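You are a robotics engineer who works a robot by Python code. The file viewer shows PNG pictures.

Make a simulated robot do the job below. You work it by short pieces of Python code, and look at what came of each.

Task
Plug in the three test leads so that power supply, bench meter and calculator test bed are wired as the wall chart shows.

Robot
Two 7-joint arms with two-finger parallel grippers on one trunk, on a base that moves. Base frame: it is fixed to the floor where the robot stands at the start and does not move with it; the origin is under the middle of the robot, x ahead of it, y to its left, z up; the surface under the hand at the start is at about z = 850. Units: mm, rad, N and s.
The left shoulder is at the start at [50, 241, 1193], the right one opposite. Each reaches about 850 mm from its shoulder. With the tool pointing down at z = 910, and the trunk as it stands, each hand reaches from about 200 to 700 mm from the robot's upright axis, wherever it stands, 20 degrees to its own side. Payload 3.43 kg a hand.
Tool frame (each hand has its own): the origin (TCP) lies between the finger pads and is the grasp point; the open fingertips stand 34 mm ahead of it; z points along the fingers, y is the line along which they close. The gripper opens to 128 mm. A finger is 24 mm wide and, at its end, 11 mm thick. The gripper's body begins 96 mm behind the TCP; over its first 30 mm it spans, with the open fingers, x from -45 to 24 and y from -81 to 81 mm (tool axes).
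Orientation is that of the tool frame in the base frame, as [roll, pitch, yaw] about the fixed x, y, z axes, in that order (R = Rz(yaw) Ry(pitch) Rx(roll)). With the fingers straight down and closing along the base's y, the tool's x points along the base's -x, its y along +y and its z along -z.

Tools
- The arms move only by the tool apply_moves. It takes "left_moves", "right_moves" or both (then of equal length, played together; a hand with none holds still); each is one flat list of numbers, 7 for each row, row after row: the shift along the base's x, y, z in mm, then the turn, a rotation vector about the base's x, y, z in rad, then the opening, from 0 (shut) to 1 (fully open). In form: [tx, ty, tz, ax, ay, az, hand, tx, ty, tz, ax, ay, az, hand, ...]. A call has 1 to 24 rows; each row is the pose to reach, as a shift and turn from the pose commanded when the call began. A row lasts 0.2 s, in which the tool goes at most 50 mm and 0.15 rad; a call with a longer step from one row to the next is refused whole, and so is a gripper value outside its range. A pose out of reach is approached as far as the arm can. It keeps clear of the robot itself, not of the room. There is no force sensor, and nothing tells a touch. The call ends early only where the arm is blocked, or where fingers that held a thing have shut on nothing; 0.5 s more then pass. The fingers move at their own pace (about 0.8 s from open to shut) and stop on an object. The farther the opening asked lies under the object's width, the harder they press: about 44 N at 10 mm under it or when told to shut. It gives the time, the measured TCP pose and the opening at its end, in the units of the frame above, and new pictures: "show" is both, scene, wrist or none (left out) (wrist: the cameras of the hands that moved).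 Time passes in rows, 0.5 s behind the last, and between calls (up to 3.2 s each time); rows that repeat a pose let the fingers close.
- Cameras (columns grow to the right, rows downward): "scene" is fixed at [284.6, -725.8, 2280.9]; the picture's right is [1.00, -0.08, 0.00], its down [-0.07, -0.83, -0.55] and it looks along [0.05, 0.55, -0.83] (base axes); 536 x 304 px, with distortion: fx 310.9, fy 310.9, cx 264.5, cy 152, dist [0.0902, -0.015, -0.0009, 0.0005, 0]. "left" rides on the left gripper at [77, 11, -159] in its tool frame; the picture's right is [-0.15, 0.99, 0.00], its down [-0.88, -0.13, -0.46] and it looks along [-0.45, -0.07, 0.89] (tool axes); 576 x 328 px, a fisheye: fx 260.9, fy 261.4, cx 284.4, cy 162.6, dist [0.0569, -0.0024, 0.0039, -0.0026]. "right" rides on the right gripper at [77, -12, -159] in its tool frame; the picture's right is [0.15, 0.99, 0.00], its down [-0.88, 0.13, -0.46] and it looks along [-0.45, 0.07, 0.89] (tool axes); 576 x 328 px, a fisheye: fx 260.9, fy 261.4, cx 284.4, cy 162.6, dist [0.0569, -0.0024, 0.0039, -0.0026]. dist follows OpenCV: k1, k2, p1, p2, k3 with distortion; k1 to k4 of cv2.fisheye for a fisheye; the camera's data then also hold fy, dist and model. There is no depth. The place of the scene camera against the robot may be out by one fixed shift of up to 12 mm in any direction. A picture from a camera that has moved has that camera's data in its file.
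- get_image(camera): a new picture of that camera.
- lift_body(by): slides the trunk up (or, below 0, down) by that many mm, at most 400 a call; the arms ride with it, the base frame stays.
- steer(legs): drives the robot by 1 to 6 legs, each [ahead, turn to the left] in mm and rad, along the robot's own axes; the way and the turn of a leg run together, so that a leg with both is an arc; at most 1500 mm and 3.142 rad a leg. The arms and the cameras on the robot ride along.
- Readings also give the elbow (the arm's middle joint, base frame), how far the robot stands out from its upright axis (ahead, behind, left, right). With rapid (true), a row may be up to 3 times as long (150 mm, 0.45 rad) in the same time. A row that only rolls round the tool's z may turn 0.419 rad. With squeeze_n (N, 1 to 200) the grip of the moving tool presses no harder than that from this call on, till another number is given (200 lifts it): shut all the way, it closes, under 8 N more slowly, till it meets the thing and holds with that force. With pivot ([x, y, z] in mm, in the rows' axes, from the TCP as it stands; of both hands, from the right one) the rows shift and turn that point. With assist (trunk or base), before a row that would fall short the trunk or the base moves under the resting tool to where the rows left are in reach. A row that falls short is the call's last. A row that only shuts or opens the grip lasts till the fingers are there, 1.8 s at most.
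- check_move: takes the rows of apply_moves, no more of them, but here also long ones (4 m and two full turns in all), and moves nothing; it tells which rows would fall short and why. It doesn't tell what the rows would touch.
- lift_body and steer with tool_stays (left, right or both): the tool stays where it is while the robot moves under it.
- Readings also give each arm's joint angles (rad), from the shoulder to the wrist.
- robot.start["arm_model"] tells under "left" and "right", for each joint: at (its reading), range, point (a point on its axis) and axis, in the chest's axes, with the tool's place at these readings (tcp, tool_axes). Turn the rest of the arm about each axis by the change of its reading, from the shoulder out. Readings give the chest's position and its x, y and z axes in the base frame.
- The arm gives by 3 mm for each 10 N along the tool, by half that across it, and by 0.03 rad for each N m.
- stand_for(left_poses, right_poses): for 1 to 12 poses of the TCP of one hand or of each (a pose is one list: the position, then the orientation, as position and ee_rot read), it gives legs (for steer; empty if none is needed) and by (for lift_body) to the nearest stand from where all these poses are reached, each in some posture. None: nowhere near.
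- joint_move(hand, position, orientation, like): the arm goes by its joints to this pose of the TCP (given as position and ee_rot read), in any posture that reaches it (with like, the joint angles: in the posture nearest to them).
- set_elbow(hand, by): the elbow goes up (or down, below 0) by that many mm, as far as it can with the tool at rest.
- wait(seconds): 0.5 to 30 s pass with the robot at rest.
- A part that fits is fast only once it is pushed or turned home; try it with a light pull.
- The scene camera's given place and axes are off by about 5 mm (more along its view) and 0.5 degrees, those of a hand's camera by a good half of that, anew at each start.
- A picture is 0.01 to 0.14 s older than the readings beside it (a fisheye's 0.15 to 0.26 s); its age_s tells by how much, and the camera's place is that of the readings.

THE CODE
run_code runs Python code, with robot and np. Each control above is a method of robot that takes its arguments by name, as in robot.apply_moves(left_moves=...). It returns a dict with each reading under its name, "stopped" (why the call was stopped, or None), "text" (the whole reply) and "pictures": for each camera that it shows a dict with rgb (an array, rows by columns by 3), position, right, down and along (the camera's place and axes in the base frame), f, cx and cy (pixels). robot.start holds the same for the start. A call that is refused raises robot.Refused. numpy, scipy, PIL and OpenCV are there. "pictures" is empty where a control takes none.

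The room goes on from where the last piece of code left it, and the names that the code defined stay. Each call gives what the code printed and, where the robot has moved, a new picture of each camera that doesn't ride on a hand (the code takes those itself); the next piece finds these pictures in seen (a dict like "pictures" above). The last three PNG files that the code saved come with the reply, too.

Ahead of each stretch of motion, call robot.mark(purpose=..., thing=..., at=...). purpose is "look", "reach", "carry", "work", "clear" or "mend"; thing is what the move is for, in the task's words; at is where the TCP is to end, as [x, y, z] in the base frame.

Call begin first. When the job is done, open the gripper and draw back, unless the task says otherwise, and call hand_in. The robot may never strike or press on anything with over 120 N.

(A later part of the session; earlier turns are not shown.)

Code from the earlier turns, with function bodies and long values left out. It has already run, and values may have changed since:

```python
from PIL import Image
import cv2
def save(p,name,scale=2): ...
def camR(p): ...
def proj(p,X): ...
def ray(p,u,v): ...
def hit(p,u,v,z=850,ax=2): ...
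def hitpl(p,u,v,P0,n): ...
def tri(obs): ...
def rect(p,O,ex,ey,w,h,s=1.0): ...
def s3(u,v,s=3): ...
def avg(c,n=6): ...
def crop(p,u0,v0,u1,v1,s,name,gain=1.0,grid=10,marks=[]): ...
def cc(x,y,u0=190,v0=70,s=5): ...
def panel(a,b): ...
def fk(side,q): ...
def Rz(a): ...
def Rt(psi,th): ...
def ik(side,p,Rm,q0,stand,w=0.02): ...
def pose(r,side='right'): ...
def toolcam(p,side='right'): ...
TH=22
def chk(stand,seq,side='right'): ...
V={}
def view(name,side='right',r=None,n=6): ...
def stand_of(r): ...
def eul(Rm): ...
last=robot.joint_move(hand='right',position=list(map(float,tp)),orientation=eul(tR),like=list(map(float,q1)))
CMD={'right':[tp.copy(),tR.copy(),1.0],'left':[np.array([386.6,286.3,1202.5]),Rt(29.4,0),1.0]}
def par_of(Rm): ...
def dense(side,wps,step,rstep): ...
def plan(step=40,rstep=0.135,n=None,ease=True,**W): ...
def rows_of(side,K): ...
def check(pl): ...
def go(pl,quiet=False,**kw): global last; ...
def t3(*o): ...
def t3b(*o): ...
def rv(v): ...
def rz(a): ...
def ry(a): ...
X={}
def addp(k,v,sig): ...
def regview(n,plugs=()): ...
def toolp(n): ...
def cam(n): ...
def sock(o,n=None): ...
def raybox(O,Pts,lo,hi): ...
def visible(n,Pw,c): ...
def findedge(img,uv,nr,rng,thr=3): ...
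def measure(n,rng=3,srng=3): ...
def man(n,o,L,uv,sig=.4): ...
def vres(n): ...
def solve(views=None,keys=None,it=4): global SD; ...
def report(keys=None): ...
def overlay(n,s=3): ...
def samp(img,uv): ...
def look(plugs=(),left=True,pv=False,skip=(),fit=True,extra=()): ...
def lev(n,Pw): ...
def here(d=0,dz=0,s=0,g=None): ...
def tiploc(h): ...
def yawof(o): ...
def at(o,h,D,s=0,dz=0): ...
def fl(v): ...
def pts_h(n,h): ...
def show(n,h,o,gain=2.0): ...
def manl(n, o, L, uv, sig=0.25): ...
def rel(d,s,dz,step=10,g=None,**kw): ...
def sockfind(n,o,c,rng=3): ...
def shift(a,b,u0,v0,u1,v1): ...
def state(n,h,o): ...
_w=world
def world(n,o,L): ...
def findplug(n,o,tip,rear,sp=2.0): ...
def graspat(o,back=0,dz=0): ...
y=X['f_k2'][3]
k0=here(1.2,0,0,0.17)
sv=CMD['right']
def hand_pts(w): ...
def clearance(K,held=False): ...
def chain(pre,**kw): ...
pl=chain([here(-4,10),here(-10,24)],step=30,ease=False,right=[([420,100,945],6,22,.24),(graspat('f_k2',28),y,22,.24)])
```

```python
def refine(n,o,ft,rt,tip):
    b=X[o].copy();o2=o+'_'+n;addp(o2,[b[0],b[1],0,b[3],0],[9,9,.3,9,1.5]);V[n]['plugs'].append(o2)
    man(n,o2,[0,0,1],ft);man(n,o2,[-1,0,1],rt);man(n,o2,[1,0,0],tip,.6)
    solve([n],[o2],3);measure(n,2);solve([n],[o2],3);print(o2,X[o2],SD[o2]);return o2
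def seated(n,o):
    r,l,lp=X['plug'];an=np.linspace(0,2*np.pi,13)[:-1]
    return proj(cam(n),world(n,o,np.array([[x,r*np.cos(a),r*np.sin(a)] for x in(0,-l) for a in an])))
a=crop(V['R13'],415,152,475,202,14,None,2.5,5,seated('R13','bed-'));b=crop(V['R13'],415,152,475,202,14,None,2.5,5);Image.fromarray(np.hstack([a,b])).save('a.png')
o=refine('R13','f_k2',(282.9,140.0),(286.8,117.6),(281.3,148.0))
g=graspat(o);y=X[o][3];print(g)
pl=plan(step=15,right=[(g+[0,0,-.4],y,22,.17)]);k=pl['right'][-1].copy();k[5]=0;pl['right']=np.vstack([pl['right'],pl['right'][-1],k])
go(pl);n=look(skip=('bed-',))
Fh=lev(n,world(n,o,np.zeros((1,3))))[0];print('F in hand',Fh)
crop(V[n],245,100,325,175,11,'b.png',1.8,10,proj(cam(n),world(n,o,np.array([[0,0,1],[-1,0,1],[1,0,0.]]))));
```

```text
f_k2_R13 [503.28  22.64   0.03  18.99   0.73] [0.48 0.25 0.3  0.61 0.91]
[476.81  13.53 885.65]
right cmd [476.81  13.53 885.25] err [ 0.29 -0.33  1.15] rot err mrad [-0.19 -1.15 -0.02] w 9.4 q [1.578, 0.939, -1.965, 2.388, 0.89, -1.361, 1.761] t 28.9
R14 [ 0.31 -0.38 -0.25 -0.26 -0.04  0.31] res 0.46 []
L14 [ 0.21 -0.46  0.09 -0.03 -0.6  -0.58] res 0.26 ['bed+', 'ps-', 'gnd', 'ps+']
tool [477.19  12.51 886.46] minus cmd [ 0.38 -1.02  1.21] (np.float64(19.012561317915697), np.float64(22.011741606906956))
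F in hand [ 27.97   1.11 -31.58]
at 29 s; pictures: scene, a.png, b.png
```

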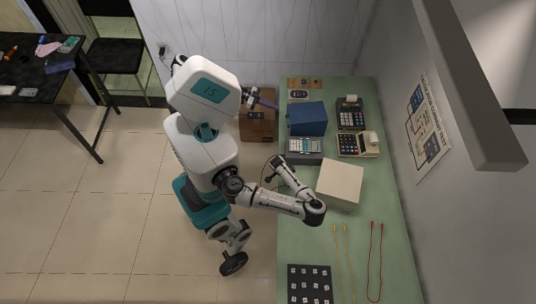

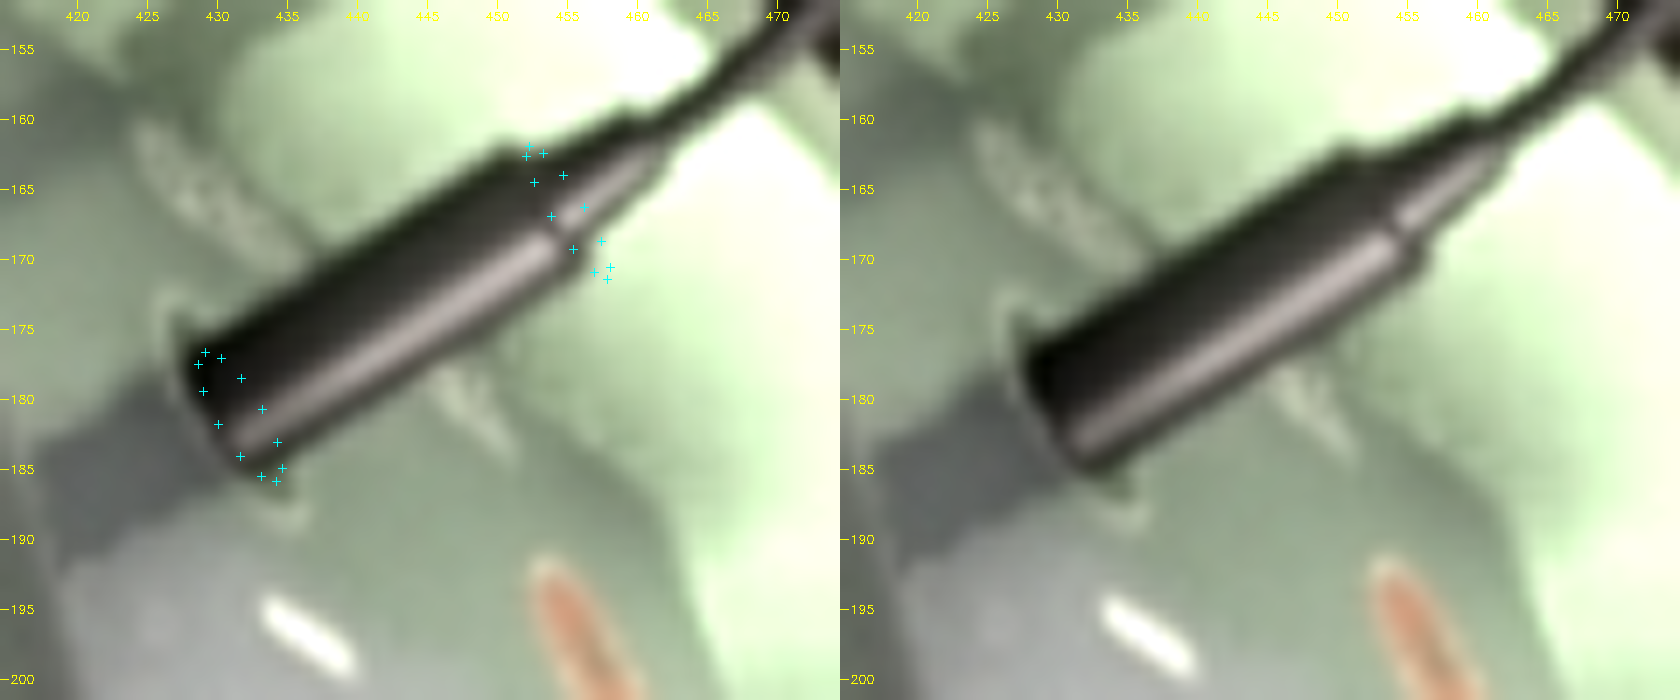

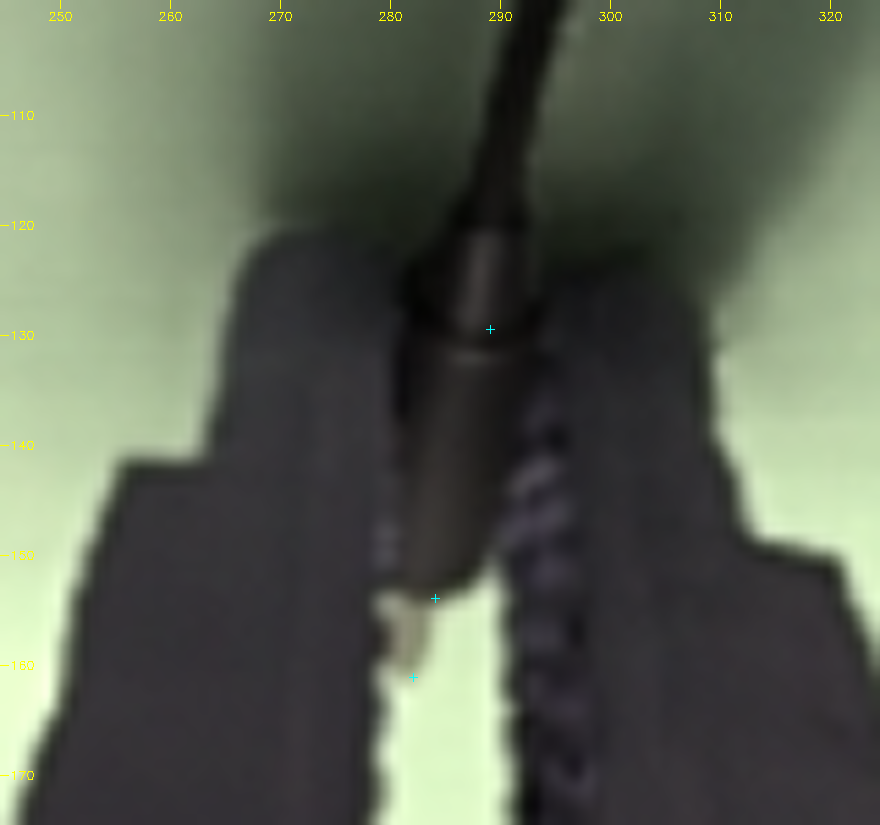

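```python
addp('h_k2',[28.2,0,-31.2,0,1],[1,.3,.7,.7,4])
tg=at('ps-','h_k2',5,0,-.5)
pl=plan(step=28,right=[([462,18,920],16,22,0),([404,100,953],5,22,0),([400,175,955],3,22,0),([418,275,932],3,22,0),(tg,yawof('ps-'),22,0)])
print(pl['right']);clearance(pl['right'],True);check(pl)
```

```text
[[472.54  14.11 898.1   18.11  22.     0.  ]
 [460.48  18.71 921.64  15.7   22.     0.  ]
 [442.45  33.46 935.09  12.4   22.     0.  ]
 [425.9   53.08 943.71   9.44  22.     0.  ]
 [412.    75.51 949.75   6.85  22.     0.  ]
 [403.9  100.98 953.05   4.95  22.     0.  ]
 [401.65 127.97 954.18   3.88  22.     0.  ]
 [400.33 155.04 954.84   3.18  22.     0.  ]
 [400.12 182.14 954.81   3.    22.     0.  ]
 [402.4  208.88 951.26   3.    22.     0.  ]
 [406.95 234.8  944.8    3.    22.     0.  ]
 [413.3  259.95 936.93   3.    22.     0.  ]
 [422.15 284.17 928.79   3.    22.     0.  ]
 [437.71 304.47 919.97   3.    22.     0.  ]
 [446.58 313.62 915.35   2.99  22.     0.  ]]
clearance {'met': (71.1, [476.8, 13.5, 885.3]), 'bed': (6.1, [402.1, 122.6, 954.0]), 'ps': (4.7, [446.6, 313.6, 915.3])}
{'right': 15} every row is in reach
at 29 s; pictures: scene
```

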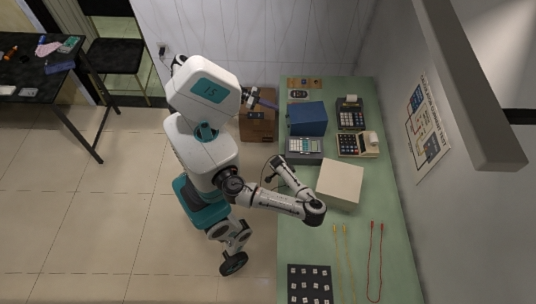

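```python
pl=plan(step=28,right=[([462,18,920],16,22,0),([400,100,958],5,22,0),([398,175,958],3,22,0),([416,275,932],3,22,0),(tg,yawof('ps-'),22,0)])
clearance(pl['right'],True)
robot.mark(purpose='carry',thing='black test lead, second plug to power supply minus',at=fl(tg))
go(pl);n=look(skip=('bed-','ps-'));show(n,'h_k2','ps-',2.5)
```

```text
clearance {'met': (71.1, [476.8, 13.5, 885.3]), 'bed': (9.4, [399.1, 120.9, 958.0]), 'ps': (4.7, [446.6, 313.6, 915.3])}
STOPPED clock: 30.1
left_position: [415.7, 456.5, 952.4]
left_ee_rot: [3.129, 1.254, 2.817]
left_width: 0.0
left_joint angles: [1.593, 1.173, -2.162, 1.843, 0.979, 0.255, 0.38]
left_elbow: [-48.5, 553.5, 1188.3]
right_position: [426.5, 48.6, 947.4]
right_ee_rot: [-3.138, 0.387, -2.967]
right_width: 0.3
right_joint angles: [1.696, 0.674, -1.812, 2.438, 1.178, -1.593, 2.122]
right_elbow: [513.2, -208.1, 1218.2]
right joints allow a turn about the tool's z of: [1.047, -5.411]
trunk travel left (down, up): [-365.0, 36.0]
robot x, y, heading: [48.6, 10.4, 0.515]
stands out: [575.0, 280.0, 590.0, 483.0]
chest position: [42.9, 11.8, 1194.3]
chest axes: [[0.8713, 0.4907, -0.0002], [-0.4907, 0.8713, -0.0007], [-0.0001, 0.0007, 1.0]]
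stopped in row 4 (right hand): the held thing left the tool; the commanded pose is now the measured one
right cmd [446.58 313.62 915.35] err [ -20.08 -265.02   32.05] rot err mrad [ -2.97  -3.39 121.  ] w 0.3 q [1.696, 0.674, -1.812, 2.438, 1.178, -1.593, 2.122] t 30.1
R15 [ 0.39 -0.17  0.14 -0.29  0.14  0.8 ] res 0.47 ['bed+']
L15 [ 0.31 -0.57  0.28  0.05 -0.74 -0.45] res 0.25 ['bed+', 'gnd', 'ps+']
tool [427.05  48.39 948.2 ] minus cmd [ -19.53 -265.23   32.85] (np.float64(10.055227956074152), np.float64(22.09337163766743))
L marks [[67.5, 156.7], [52.0, 160.3], [75.3, 151.7], [66.2, 150.6], [66.9, 153.6], [186.7, 98.2]]
R marks [[282.7, 154.3], [287.6, 130.0], [280.8, 161.4], [453.3, 199.5]]
socket minus tip (along,left,up) [ 38.62 258.5  -32.42]
at 32 s; pictures: scene, b.png, c.png, a.png
```

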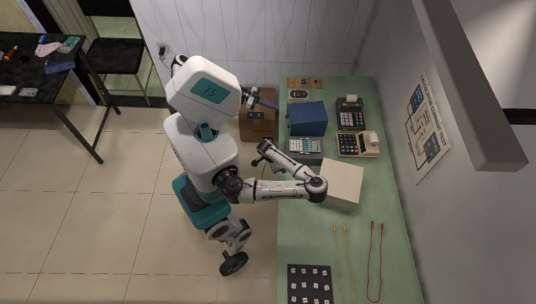

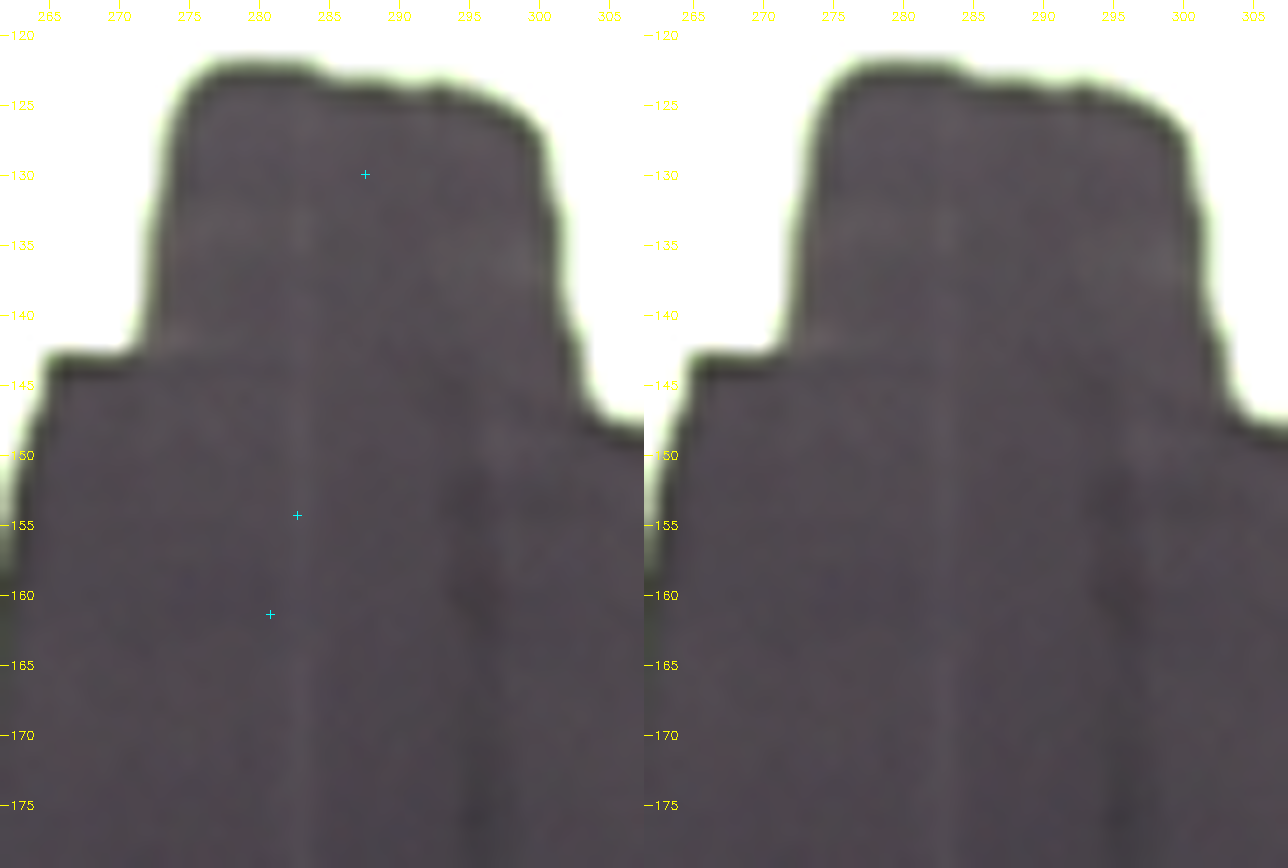

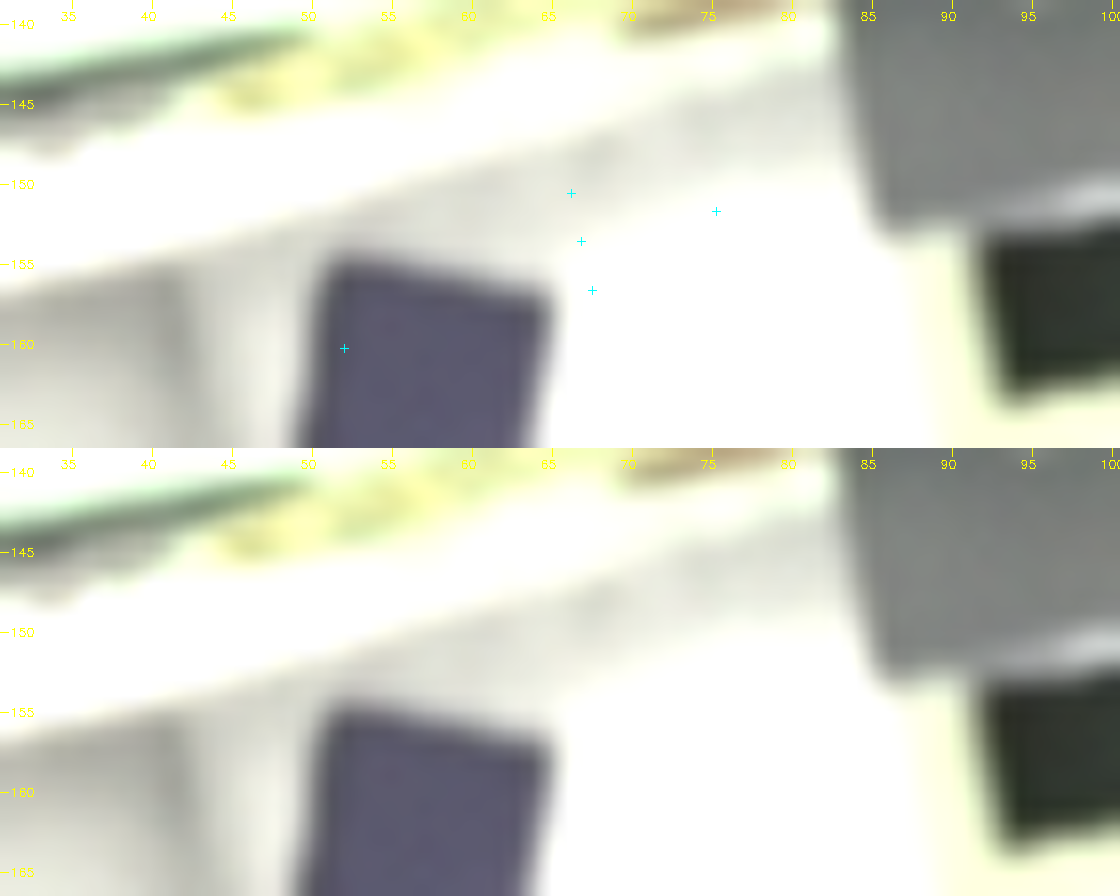

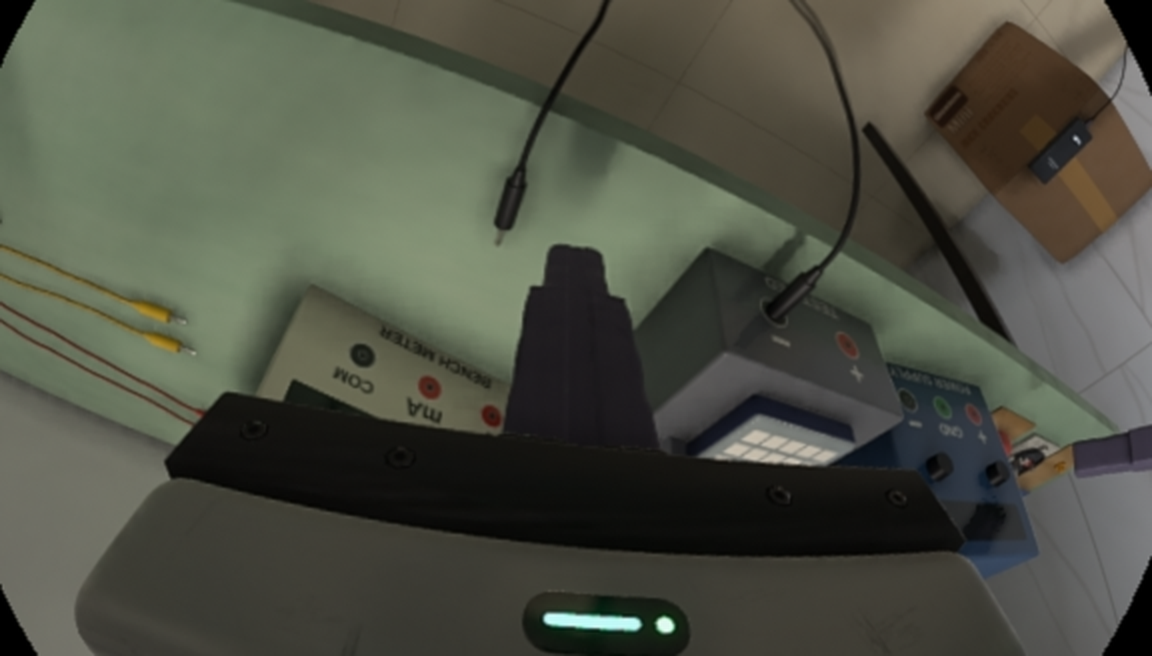

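```python
t,Rm=toolp('R15');CMD['right']=[t.copy(),Rm.copy(),0.0]
_go=go
def go(pl,**kw):
    r=_go(pl,**kw)
    if r['stopped']:
        for s in pl: p,Rm=pose(r,s);CMD[s]=[p,Rm,CMD[s][2]]
        raise RuntimeError('stopped')
    return r
HT={'h_k1':22,'h_k2':22}
_w2=world
def world(n,o,L):
    if o.startswith('h_'):
        r,l,lp=X['plug']; Q=L*[1,r,r]; Q[:,0]*=np.where(L[:,0]<0,l,lp); b=X[o]
        t,Rm=toolp(n if V[n]['side']=='right' else V[n]['mate']); G=Rm@Rt(0,HT[o]).T
        return (Q@(rz(b[3])@ry(b[4])).T+b[:3])@G.T+t
    return _w2(n,o,L)
crop(V['R9'],400,155,535,250,9,'a.png',3,10);crop(V['L15'],175,115,265,160,14,'b.png',4,5);crop(V['R15'],230,70,285,130,14,'c.png',1.7,5);
```

```text
at 32 s; pictures: a.png, b.png, c.png
```

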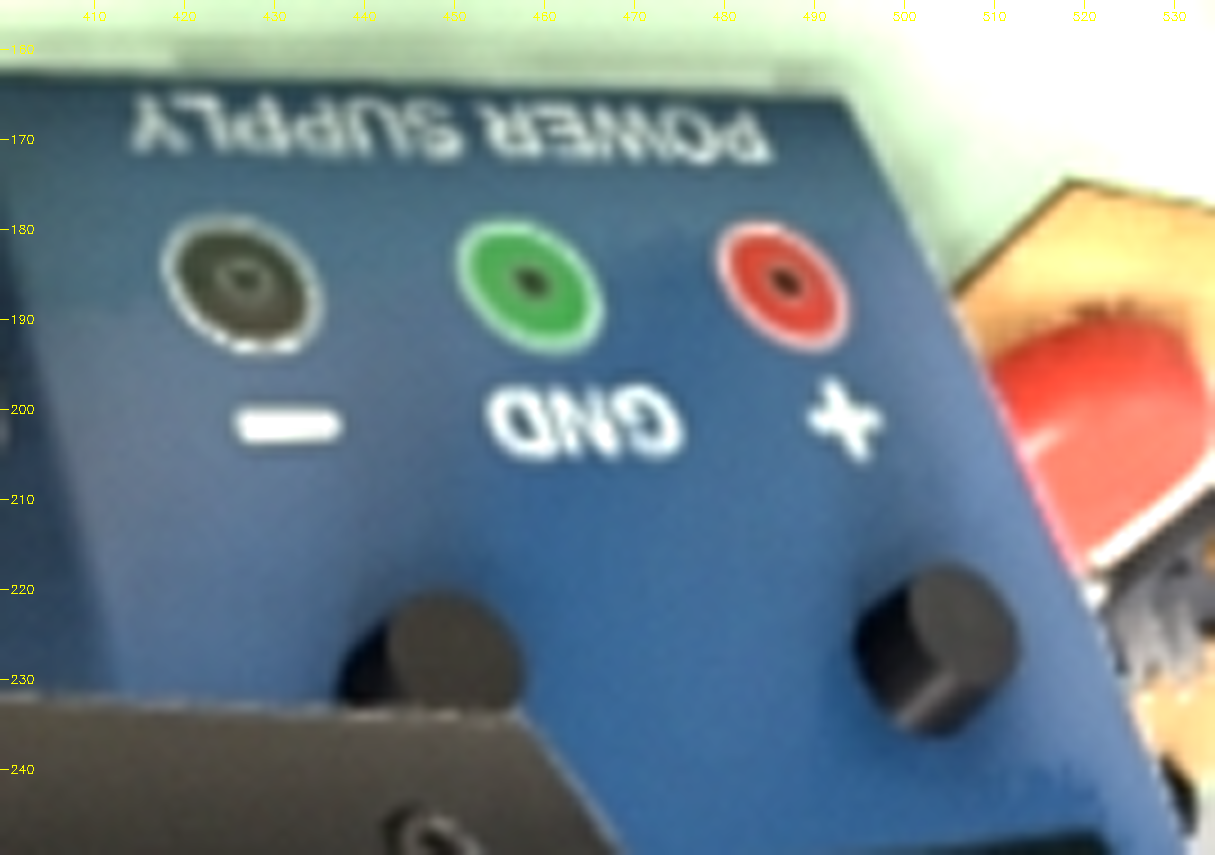

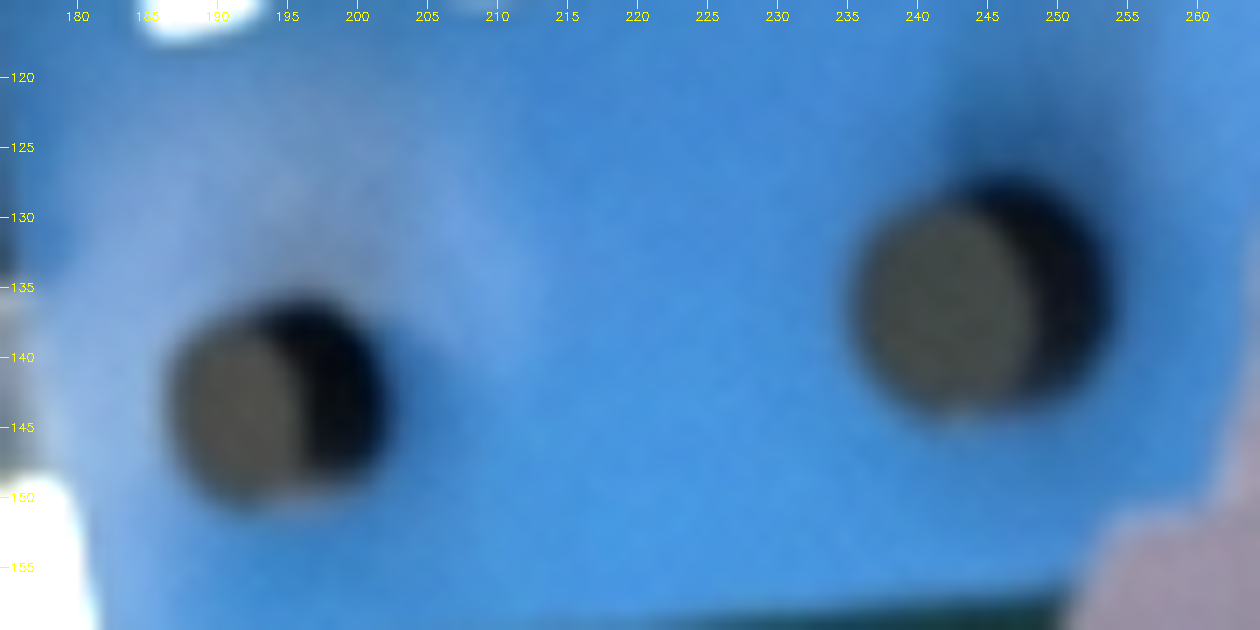

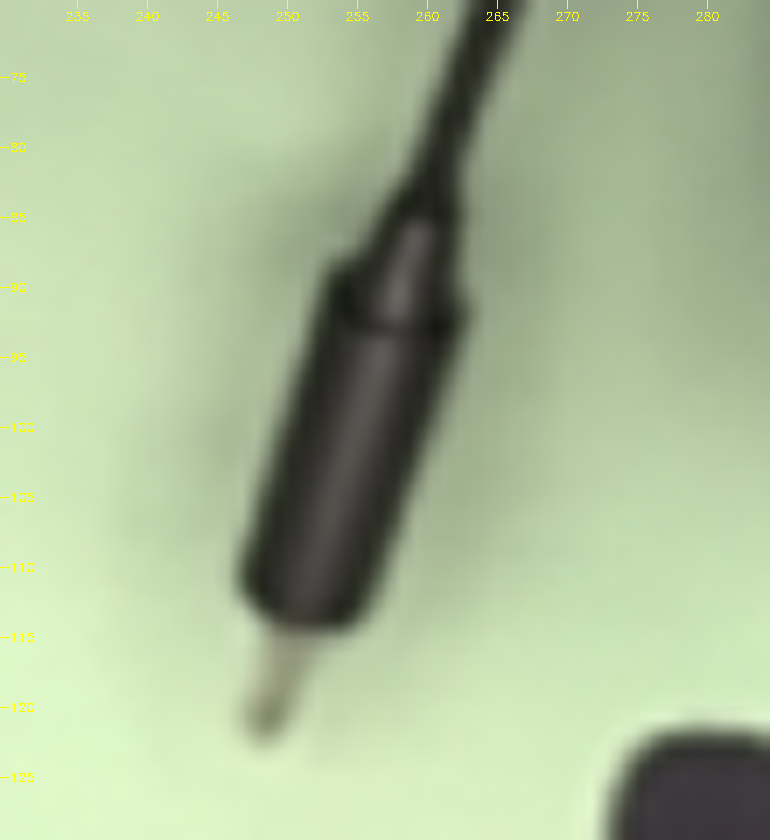

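```python
for a,b,o in [((450,227.4),(191.4,144.5),'ps-'),((506.4,223.8),(241.8,136.8),'ps+')]:
    K,r=tri([(cam('R9'),*a),(cam('L15'),*b)]);print(Rz(3).T@(K-sock(o)),r)
print('knob radius',7.9/261*np.linalg.norm(K-cam('L15')['position']))
findplug('R15','f_k2b',(248,122.6),(257.9,90.3))
# finger outline from the side
t,Rm=toolp('R7');a=rect(cam('L7'),t+Rm@[50,12,-150],-Rm[:,0],Rm[:,2],120,200,5);a=np.clip(a*1.8,0,255).astype(np.uint8)
for x in(-45,-12,12):cv2.line(a,((50-x)*5,0),((50-x)*5,1000),(255,255,0),1)
for z in(-96,0,34):cv2.line(a,(0,(150+z)*5),(600,(150+z)*5),(255,255,0),1)
Image.fromarray(a).save('a.png')
Image.fromarray(np.vstack([crop(V[m],40,108,100,138,16,None,1.8,5) for m in('L13','L14')])).save('b.png')
```

```text
[-9.9   5.07 54.07] [array([0.2, 0.4]), array([-0.2, -0.3])]
[-9.55 -4.89 53.89] [array([0.1, 0.2]), array([-0.1, -0.2])]
knob radius 7.956901042139513
length 44.60235335293149
f_k2b [475.92  20.84  -0.02  -0.55  -0.62] [0.66 0.21 0.4  0.75 1.4 ]
at 32 s; pictures: a.png, b.png
```

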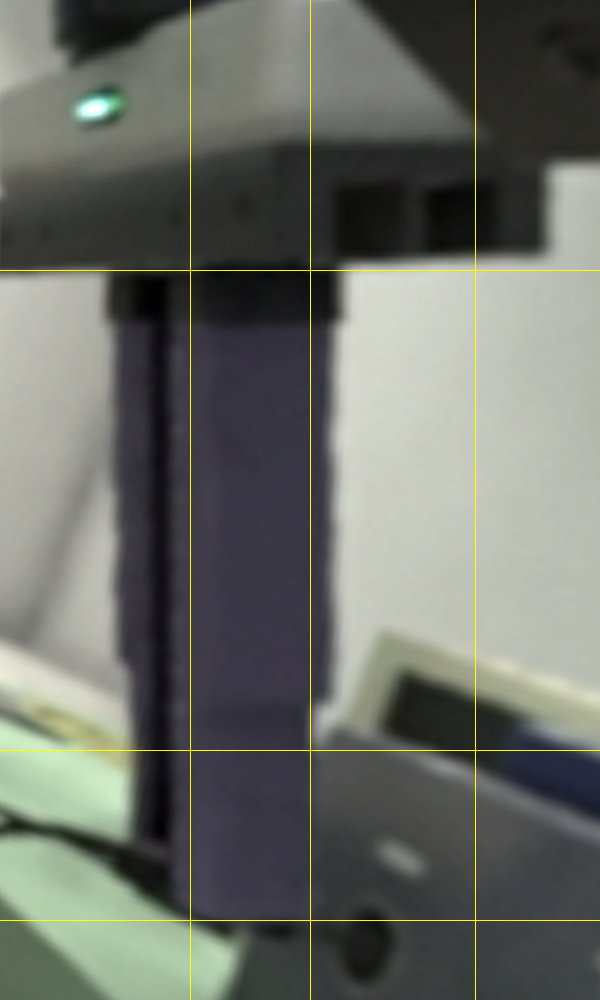

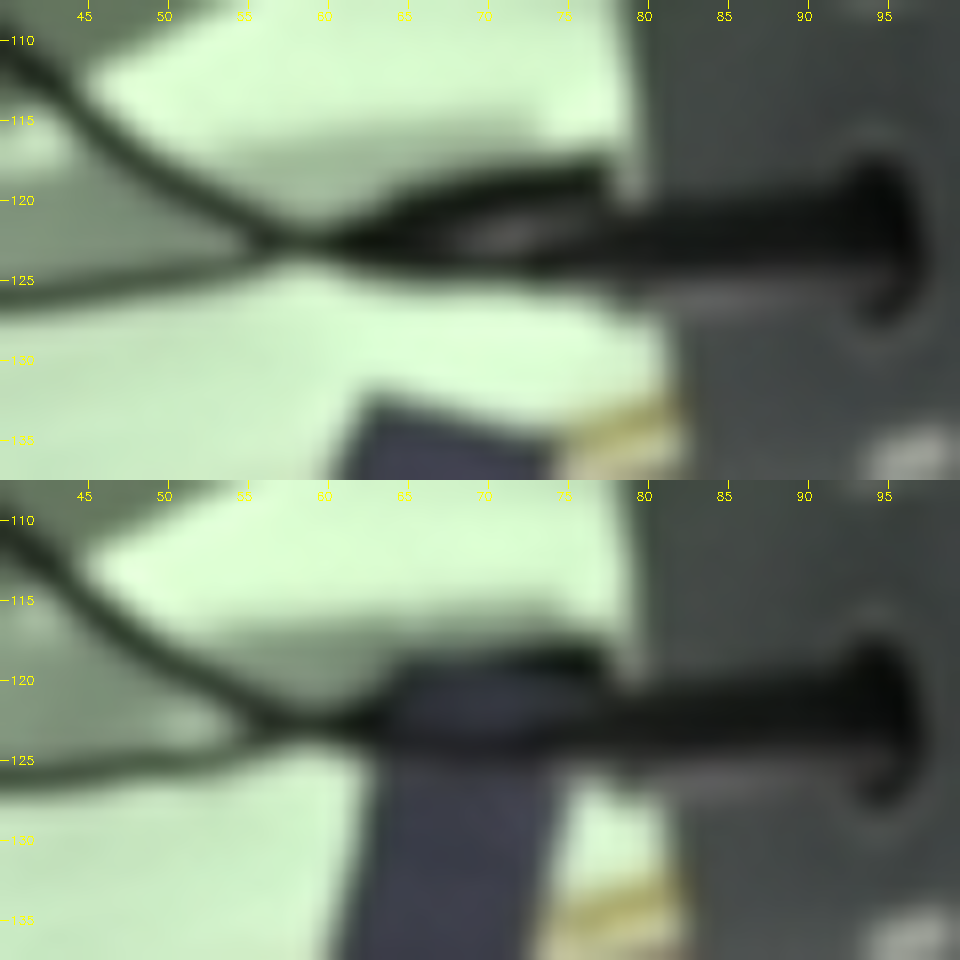

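```python
TH=11;MG=7.5
def graspat(o,back=0,dz=0):
    b=X[o];F=world(None,o,np.zeros((1,3)))[0];F[2]=X['tab'][0];t=np.radians(TH)
    return F-Rz(b[3])@[12*np.cos(t)+34*np.sin(t)+MG,0,-(11.8*np.sin(t)+34*np.cos(t))]-back*Rt(b[3],TH)[:,2]+[0,0,dz]
o='f_k2b';print(graspat(o))
robot.mark(purpose='mend',thing='black test lead, second plug that slipped',at=fl(graspat(o)))
pl=plan(step=20,right=[(graspat(o,24),X[o][3],TH,.22)]);check(pl)
go(pl);n=look(skip=('bed-',))
def showfree(n,o,name='b.png'):
    mk=proj(cam(n),world(n,o,np.array([[0,0,1],[-1,0,1],[1,0,0.]])));print('marks',mk.round(1).tolist())
    crop(V[n],250,100,322,182,13,name,1.7,5,mk)
showfree(n,o)
```

```text
[450.15  21.08 885.21]
{'right': 4} every row is in reach
right cmd [445.57  21.13 908.77] err [ 0.83 -0.93 -2.07] rot err mrad [-0.61 -4.01  2.91] w 28.2 q [1.604, 0.84, -1.826, 2.321, 1.25, -1.473, 2.037] t 33.2
R16 [-1.13  1.14  1.06 -0.01  0.19  2.45] res 0.74 ['bed+']
L16 [ 0.18 -0.48  0.1  -0.1  -0.64 -0.56] res 0.27 ['bed+', 'ps-', 'gnd', 'ps+']
tool [444.96  20.95 907.89] minus cmd [-0.61 -0.18 -0.88] (np.float64(-0.28395792499094535), np.float64(11.163332447425448))
marks [[282.2, 150.0], [286.9, 123.0], [280.0, 160.1]]
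at 33 s; pictures: scene, b.png
```

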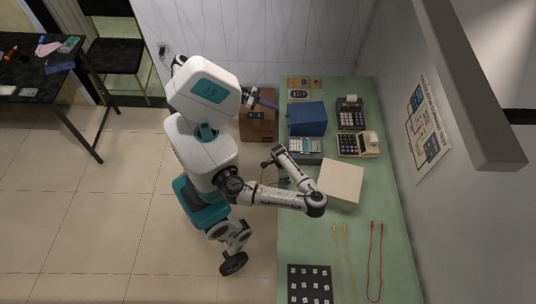

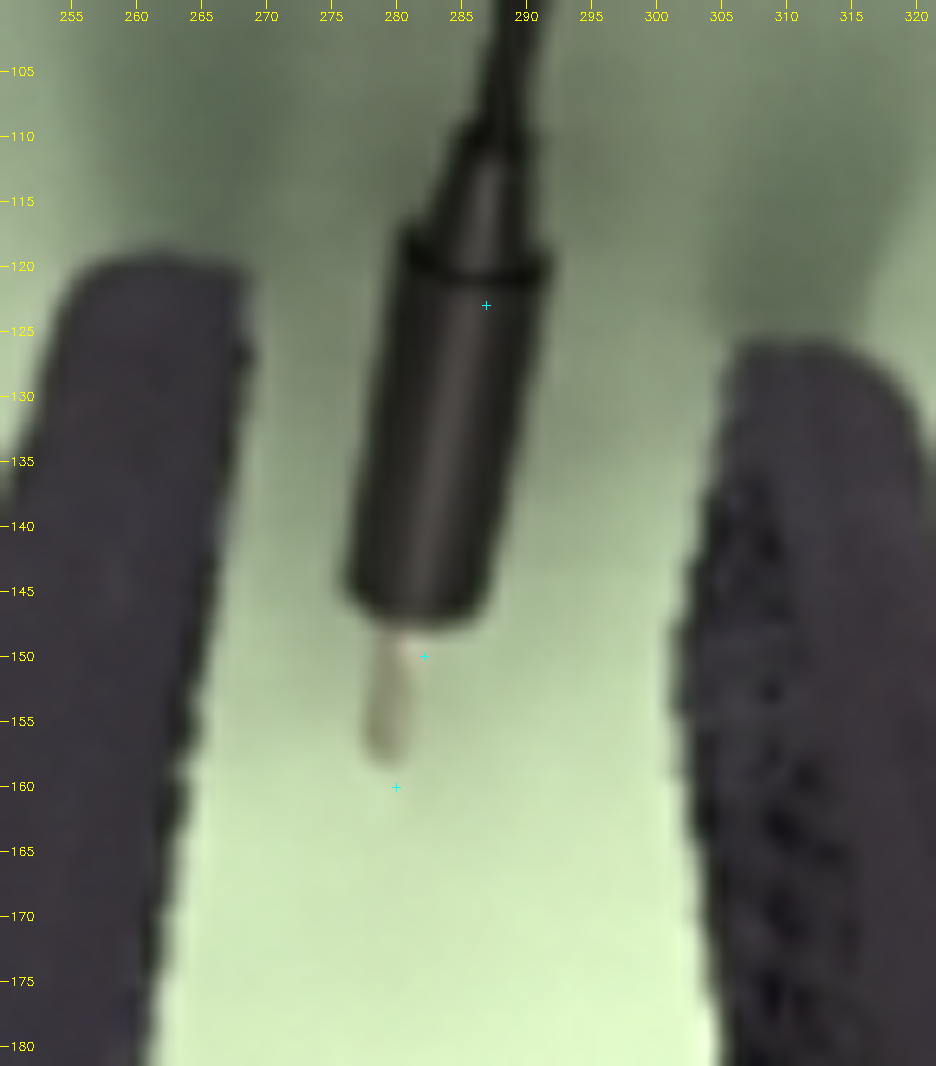

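```python
o=refine(n,o,(281.2,148.1),(286.0,121.4),(279.0,158.4))
SKIP=['bed-']
def grasp(o,left=True):
    global n
    e=toolp(n)[0]-CMD['right'][0]
    g=graspat(o,0,-1.2)-np.r_[e[:2]*.6,0];y=X[o][3];print(g)
    pl=plan(step=13,right=[(g,y,TH,.16)]);k=pl['right'][-1].copy();k[5]=0;pl['right']=np.vstack([pl['right'],pl['right'][-1],k])
    go(pl);n=look(skip=tuple(SKIP),left=left)
    Fh=lev(n,world(n,o,np.zeros((1,3))))[0];print('F in hand',Fh);showfree(n,o);return Fh
Fh=grasp(o)
crop(V['L'+n[1:]],25,105,100,145,14,'c.png',1.8,5);
```

```text
f_k2b_R16 [474.1   19.69  -0.02  -0.66   0.21] [0.39 0.16 0.3  0.57 0.99]
[448.7   20.1  884.01]
right cmd [448.7   20.1  884.01] err [-0.4  -1.2   2.09] rot err mrad [-1.59 -3.    7.62] w 9.6 q [1.552, 0.836, -1.854, 2.293, 1.183, -1.442, 2.03] t 34.5
R17 [ 0.09 -0.84 -0.14  0.29  0.25 -0.91] res 0.47 ['bed+']
L17 [ 0.34 -0.22  0.45  0.31 -0.71 -0.75] res 0.29 ['bed+', 'ps-', 'gnd', 'ps+']
tool [448.55  18.67 886.06] minus cmd [-0.15 -1.43  2.04] (np.float64(-0.3308292195516137), np.float64(11.186978207391101))
F in hand [ 25.44   1.2  -31.31]
marks [[283.5, 160.6], [289.0, 131.9], [281.1, 170.7]]
at 35 s; pictures: scene, b.png, c.png
```

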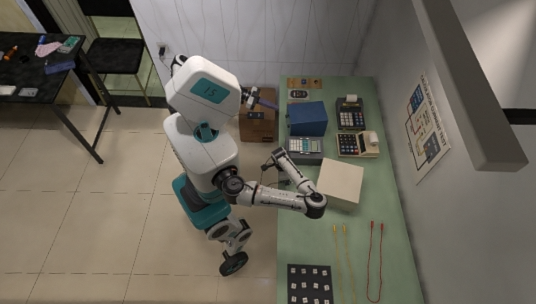

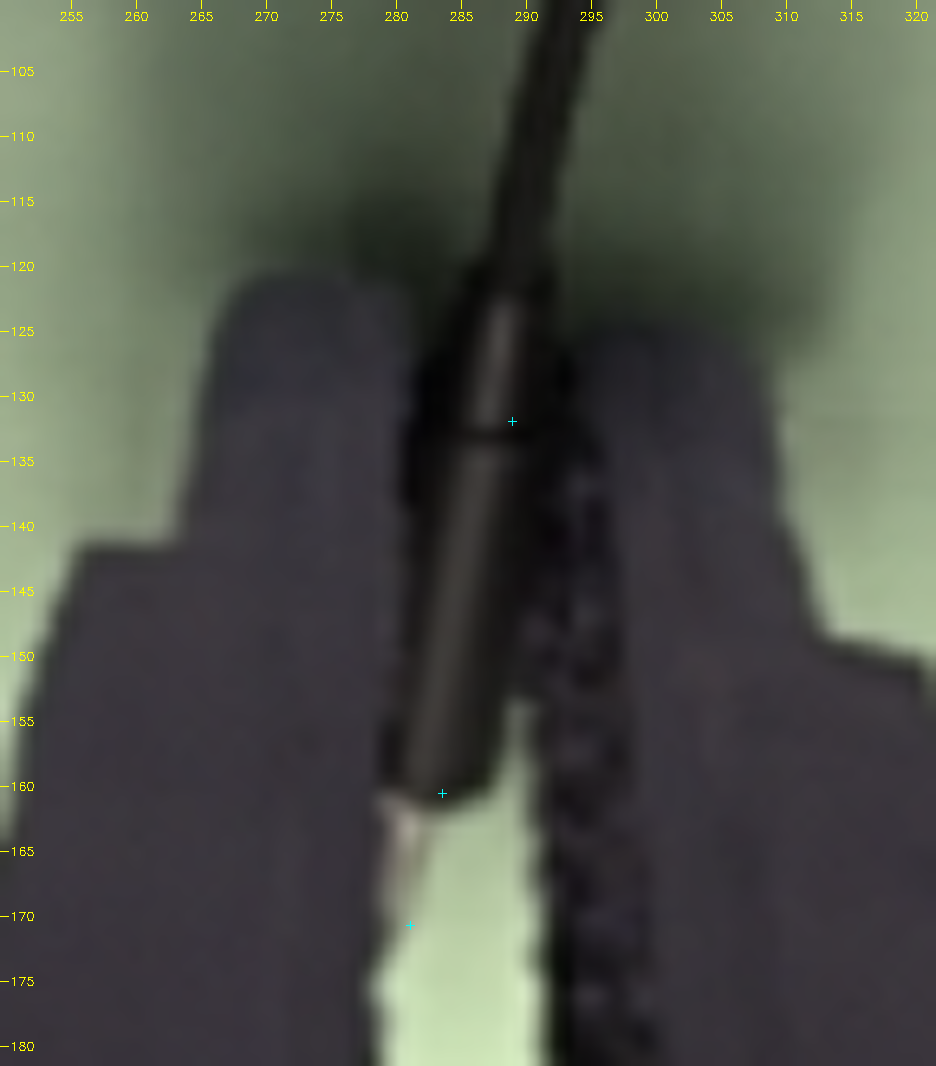

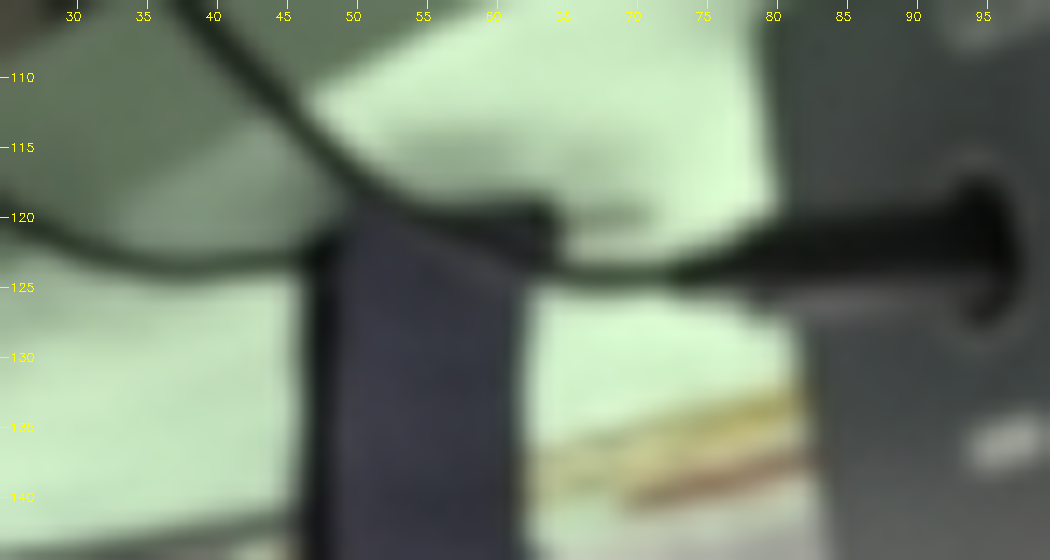

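```python
def inhand(h,n,ft,rt,Fh):
    HT[h]=TH;addp(h,[Fh[0],0,Fh[2]+.5,0,0],[1.2,.3,.6,.7,2.5]);man(n,h,[0,0,1],ft);man(n,h,[-1,0,1],rt);solve([n],[h]);print(h,X[h],SD[h])
inhand('h_k2b',n,(282.0,162.1),(287.4,133.2),Fh)
tg=at('ps-','h_k2b',5,0,-.3)
robot.mark(purpose='carry',thing='black test lead, second plug to power supply minus',at=fl(tg))
n0=n;rel(0,3,22,step=12);n=look(skip=tuple(SKIP))
print('in-hand shift',shift(n0,n,282,127,292,140))
a=crop(V[n0],262,118,308,180,14,None,2,5);b=crop(V[n],262,118,308,180,14,None,2,5);Image.fromarray(np.hstack([a,b])).save('b.png')
```

```text
h_k2b [ 26.48   0.1  -30.56  -0.24   0.06] [0.59 0.2  0.56 0.52 1.4 ]
right cmd [448.74  23.1  906.01] err [ 0.26  0.3  -0.51] rot err mrad [ 1.51 -5.03  3.24] w 9.6 q [1.607, 0.833, -1.834, 2.306, 1.25, -1.464, 2.03] t 35.5
R18 [ 0.44 -1.36  0.05 -0.24  0.59  0.1 ] res 0.67 ['bed+']
L18 [-0.06  0.01 -0.03  0.22 -0.62 -0.76] res 0.27 ['bed+', 'ps-', 'gnd', 'ps+']
tool [448.8   21.94 906.42] minus cmd [ 0.06 -1.15  0.4 ] (np.float64(-0.44794598298587396), np.float64(11.228236218911078))
in-hand shift [-0.02 -0.01]
at 36 s; pictures: scene, b.png
```

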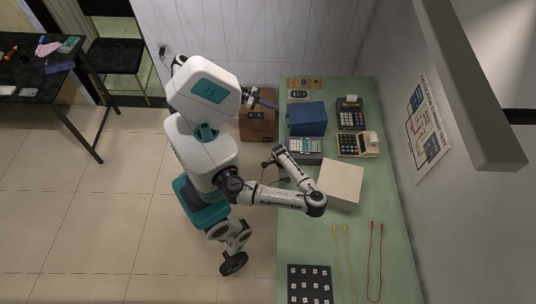

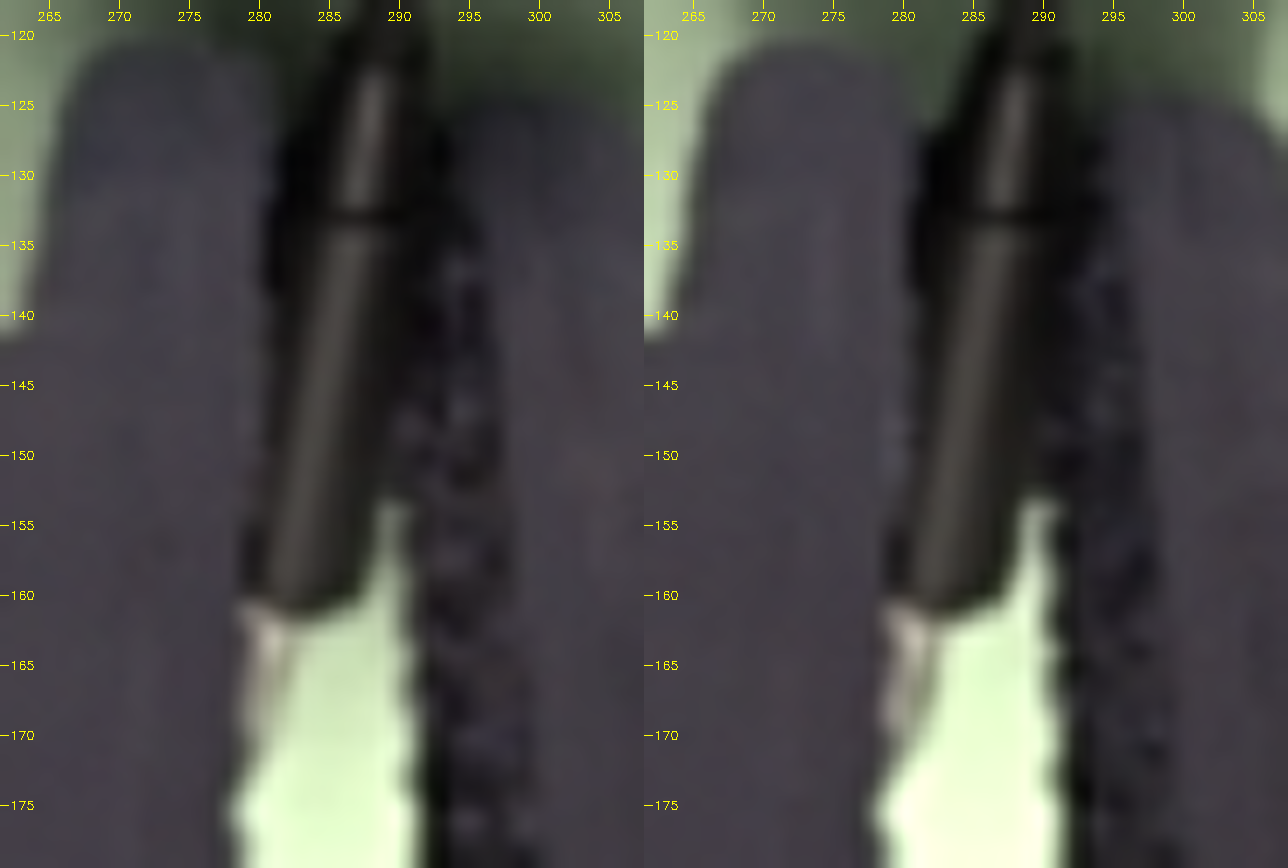

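```python
def okay(pl):
    t=robot.check_move(**{s+'_moves':rows_of(s,K if len(K)<=24 else K[::-2][::-1]) for s,K in pl.items()})['text'];print(t);return 'every row' in t
pl=plan(step=28,right=[([402,100,960],2,TH,0),([400,175,960],3,TH,0),([417,277,932],3,TH,0),(tg,yawof('ps-'),TH,0)])
clearance(pl['right'],True)
if okay(pl):
    go(pl);n=look(skip=('bed-','ps-'));show(n,'h_k2b','ps-',2.5);print('in-hand shift',shift(n0,n,282,127,292,140))
```

```text
clearance {'met': (109.1, [448.7, 23.1, 906.0]), 'bed': (7.2, [400.9, 125.8, 960.0]), 'ps': (3.0, [448.3, 313.7, 914.7])}
every row is in reach
right cmd [448.3  313.68 914.65] err [-0.7  -0.68 -0.65] rot err mrad [ 0.73 -2.98 -2.54] w 9.6 q [1.553, -0.084, -1.71, 1.208, 1.412, -1.471, 1.775] t 38.9
R19 [-0.19 -0.76  0.8  -0.48  0.07  0.17] res 0.47 ['com', 'bed+', 'ps+']
L19 [-0.    0.03 -0.05  0.47 -0.23 -0.8 ] res 0.24 ['bed+', 'gnd', 'ps+']
tool [447.6  312.34 915.17] minus cmd [-0.7  -1.33  0.52] (np.float64(2.7817847763848795), np.float64(11.152907470548689))
L marks [[173.2, 103.5], [153.6, 104.2], [182.4, 98.8], [171.9, 94.2], [172.6, 98.8], [186.6, 98.2]]
R marks [[282.0, 161.9], [287.3, 133.2], [279.7, 172.1], [280.5, 176.8]]
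socket minus tip (along,left,up) [ 5.68  1.41 -0.33]
in-hand shift fail
at 40 s; pictures: scene, b.png, c.png, a.png
```

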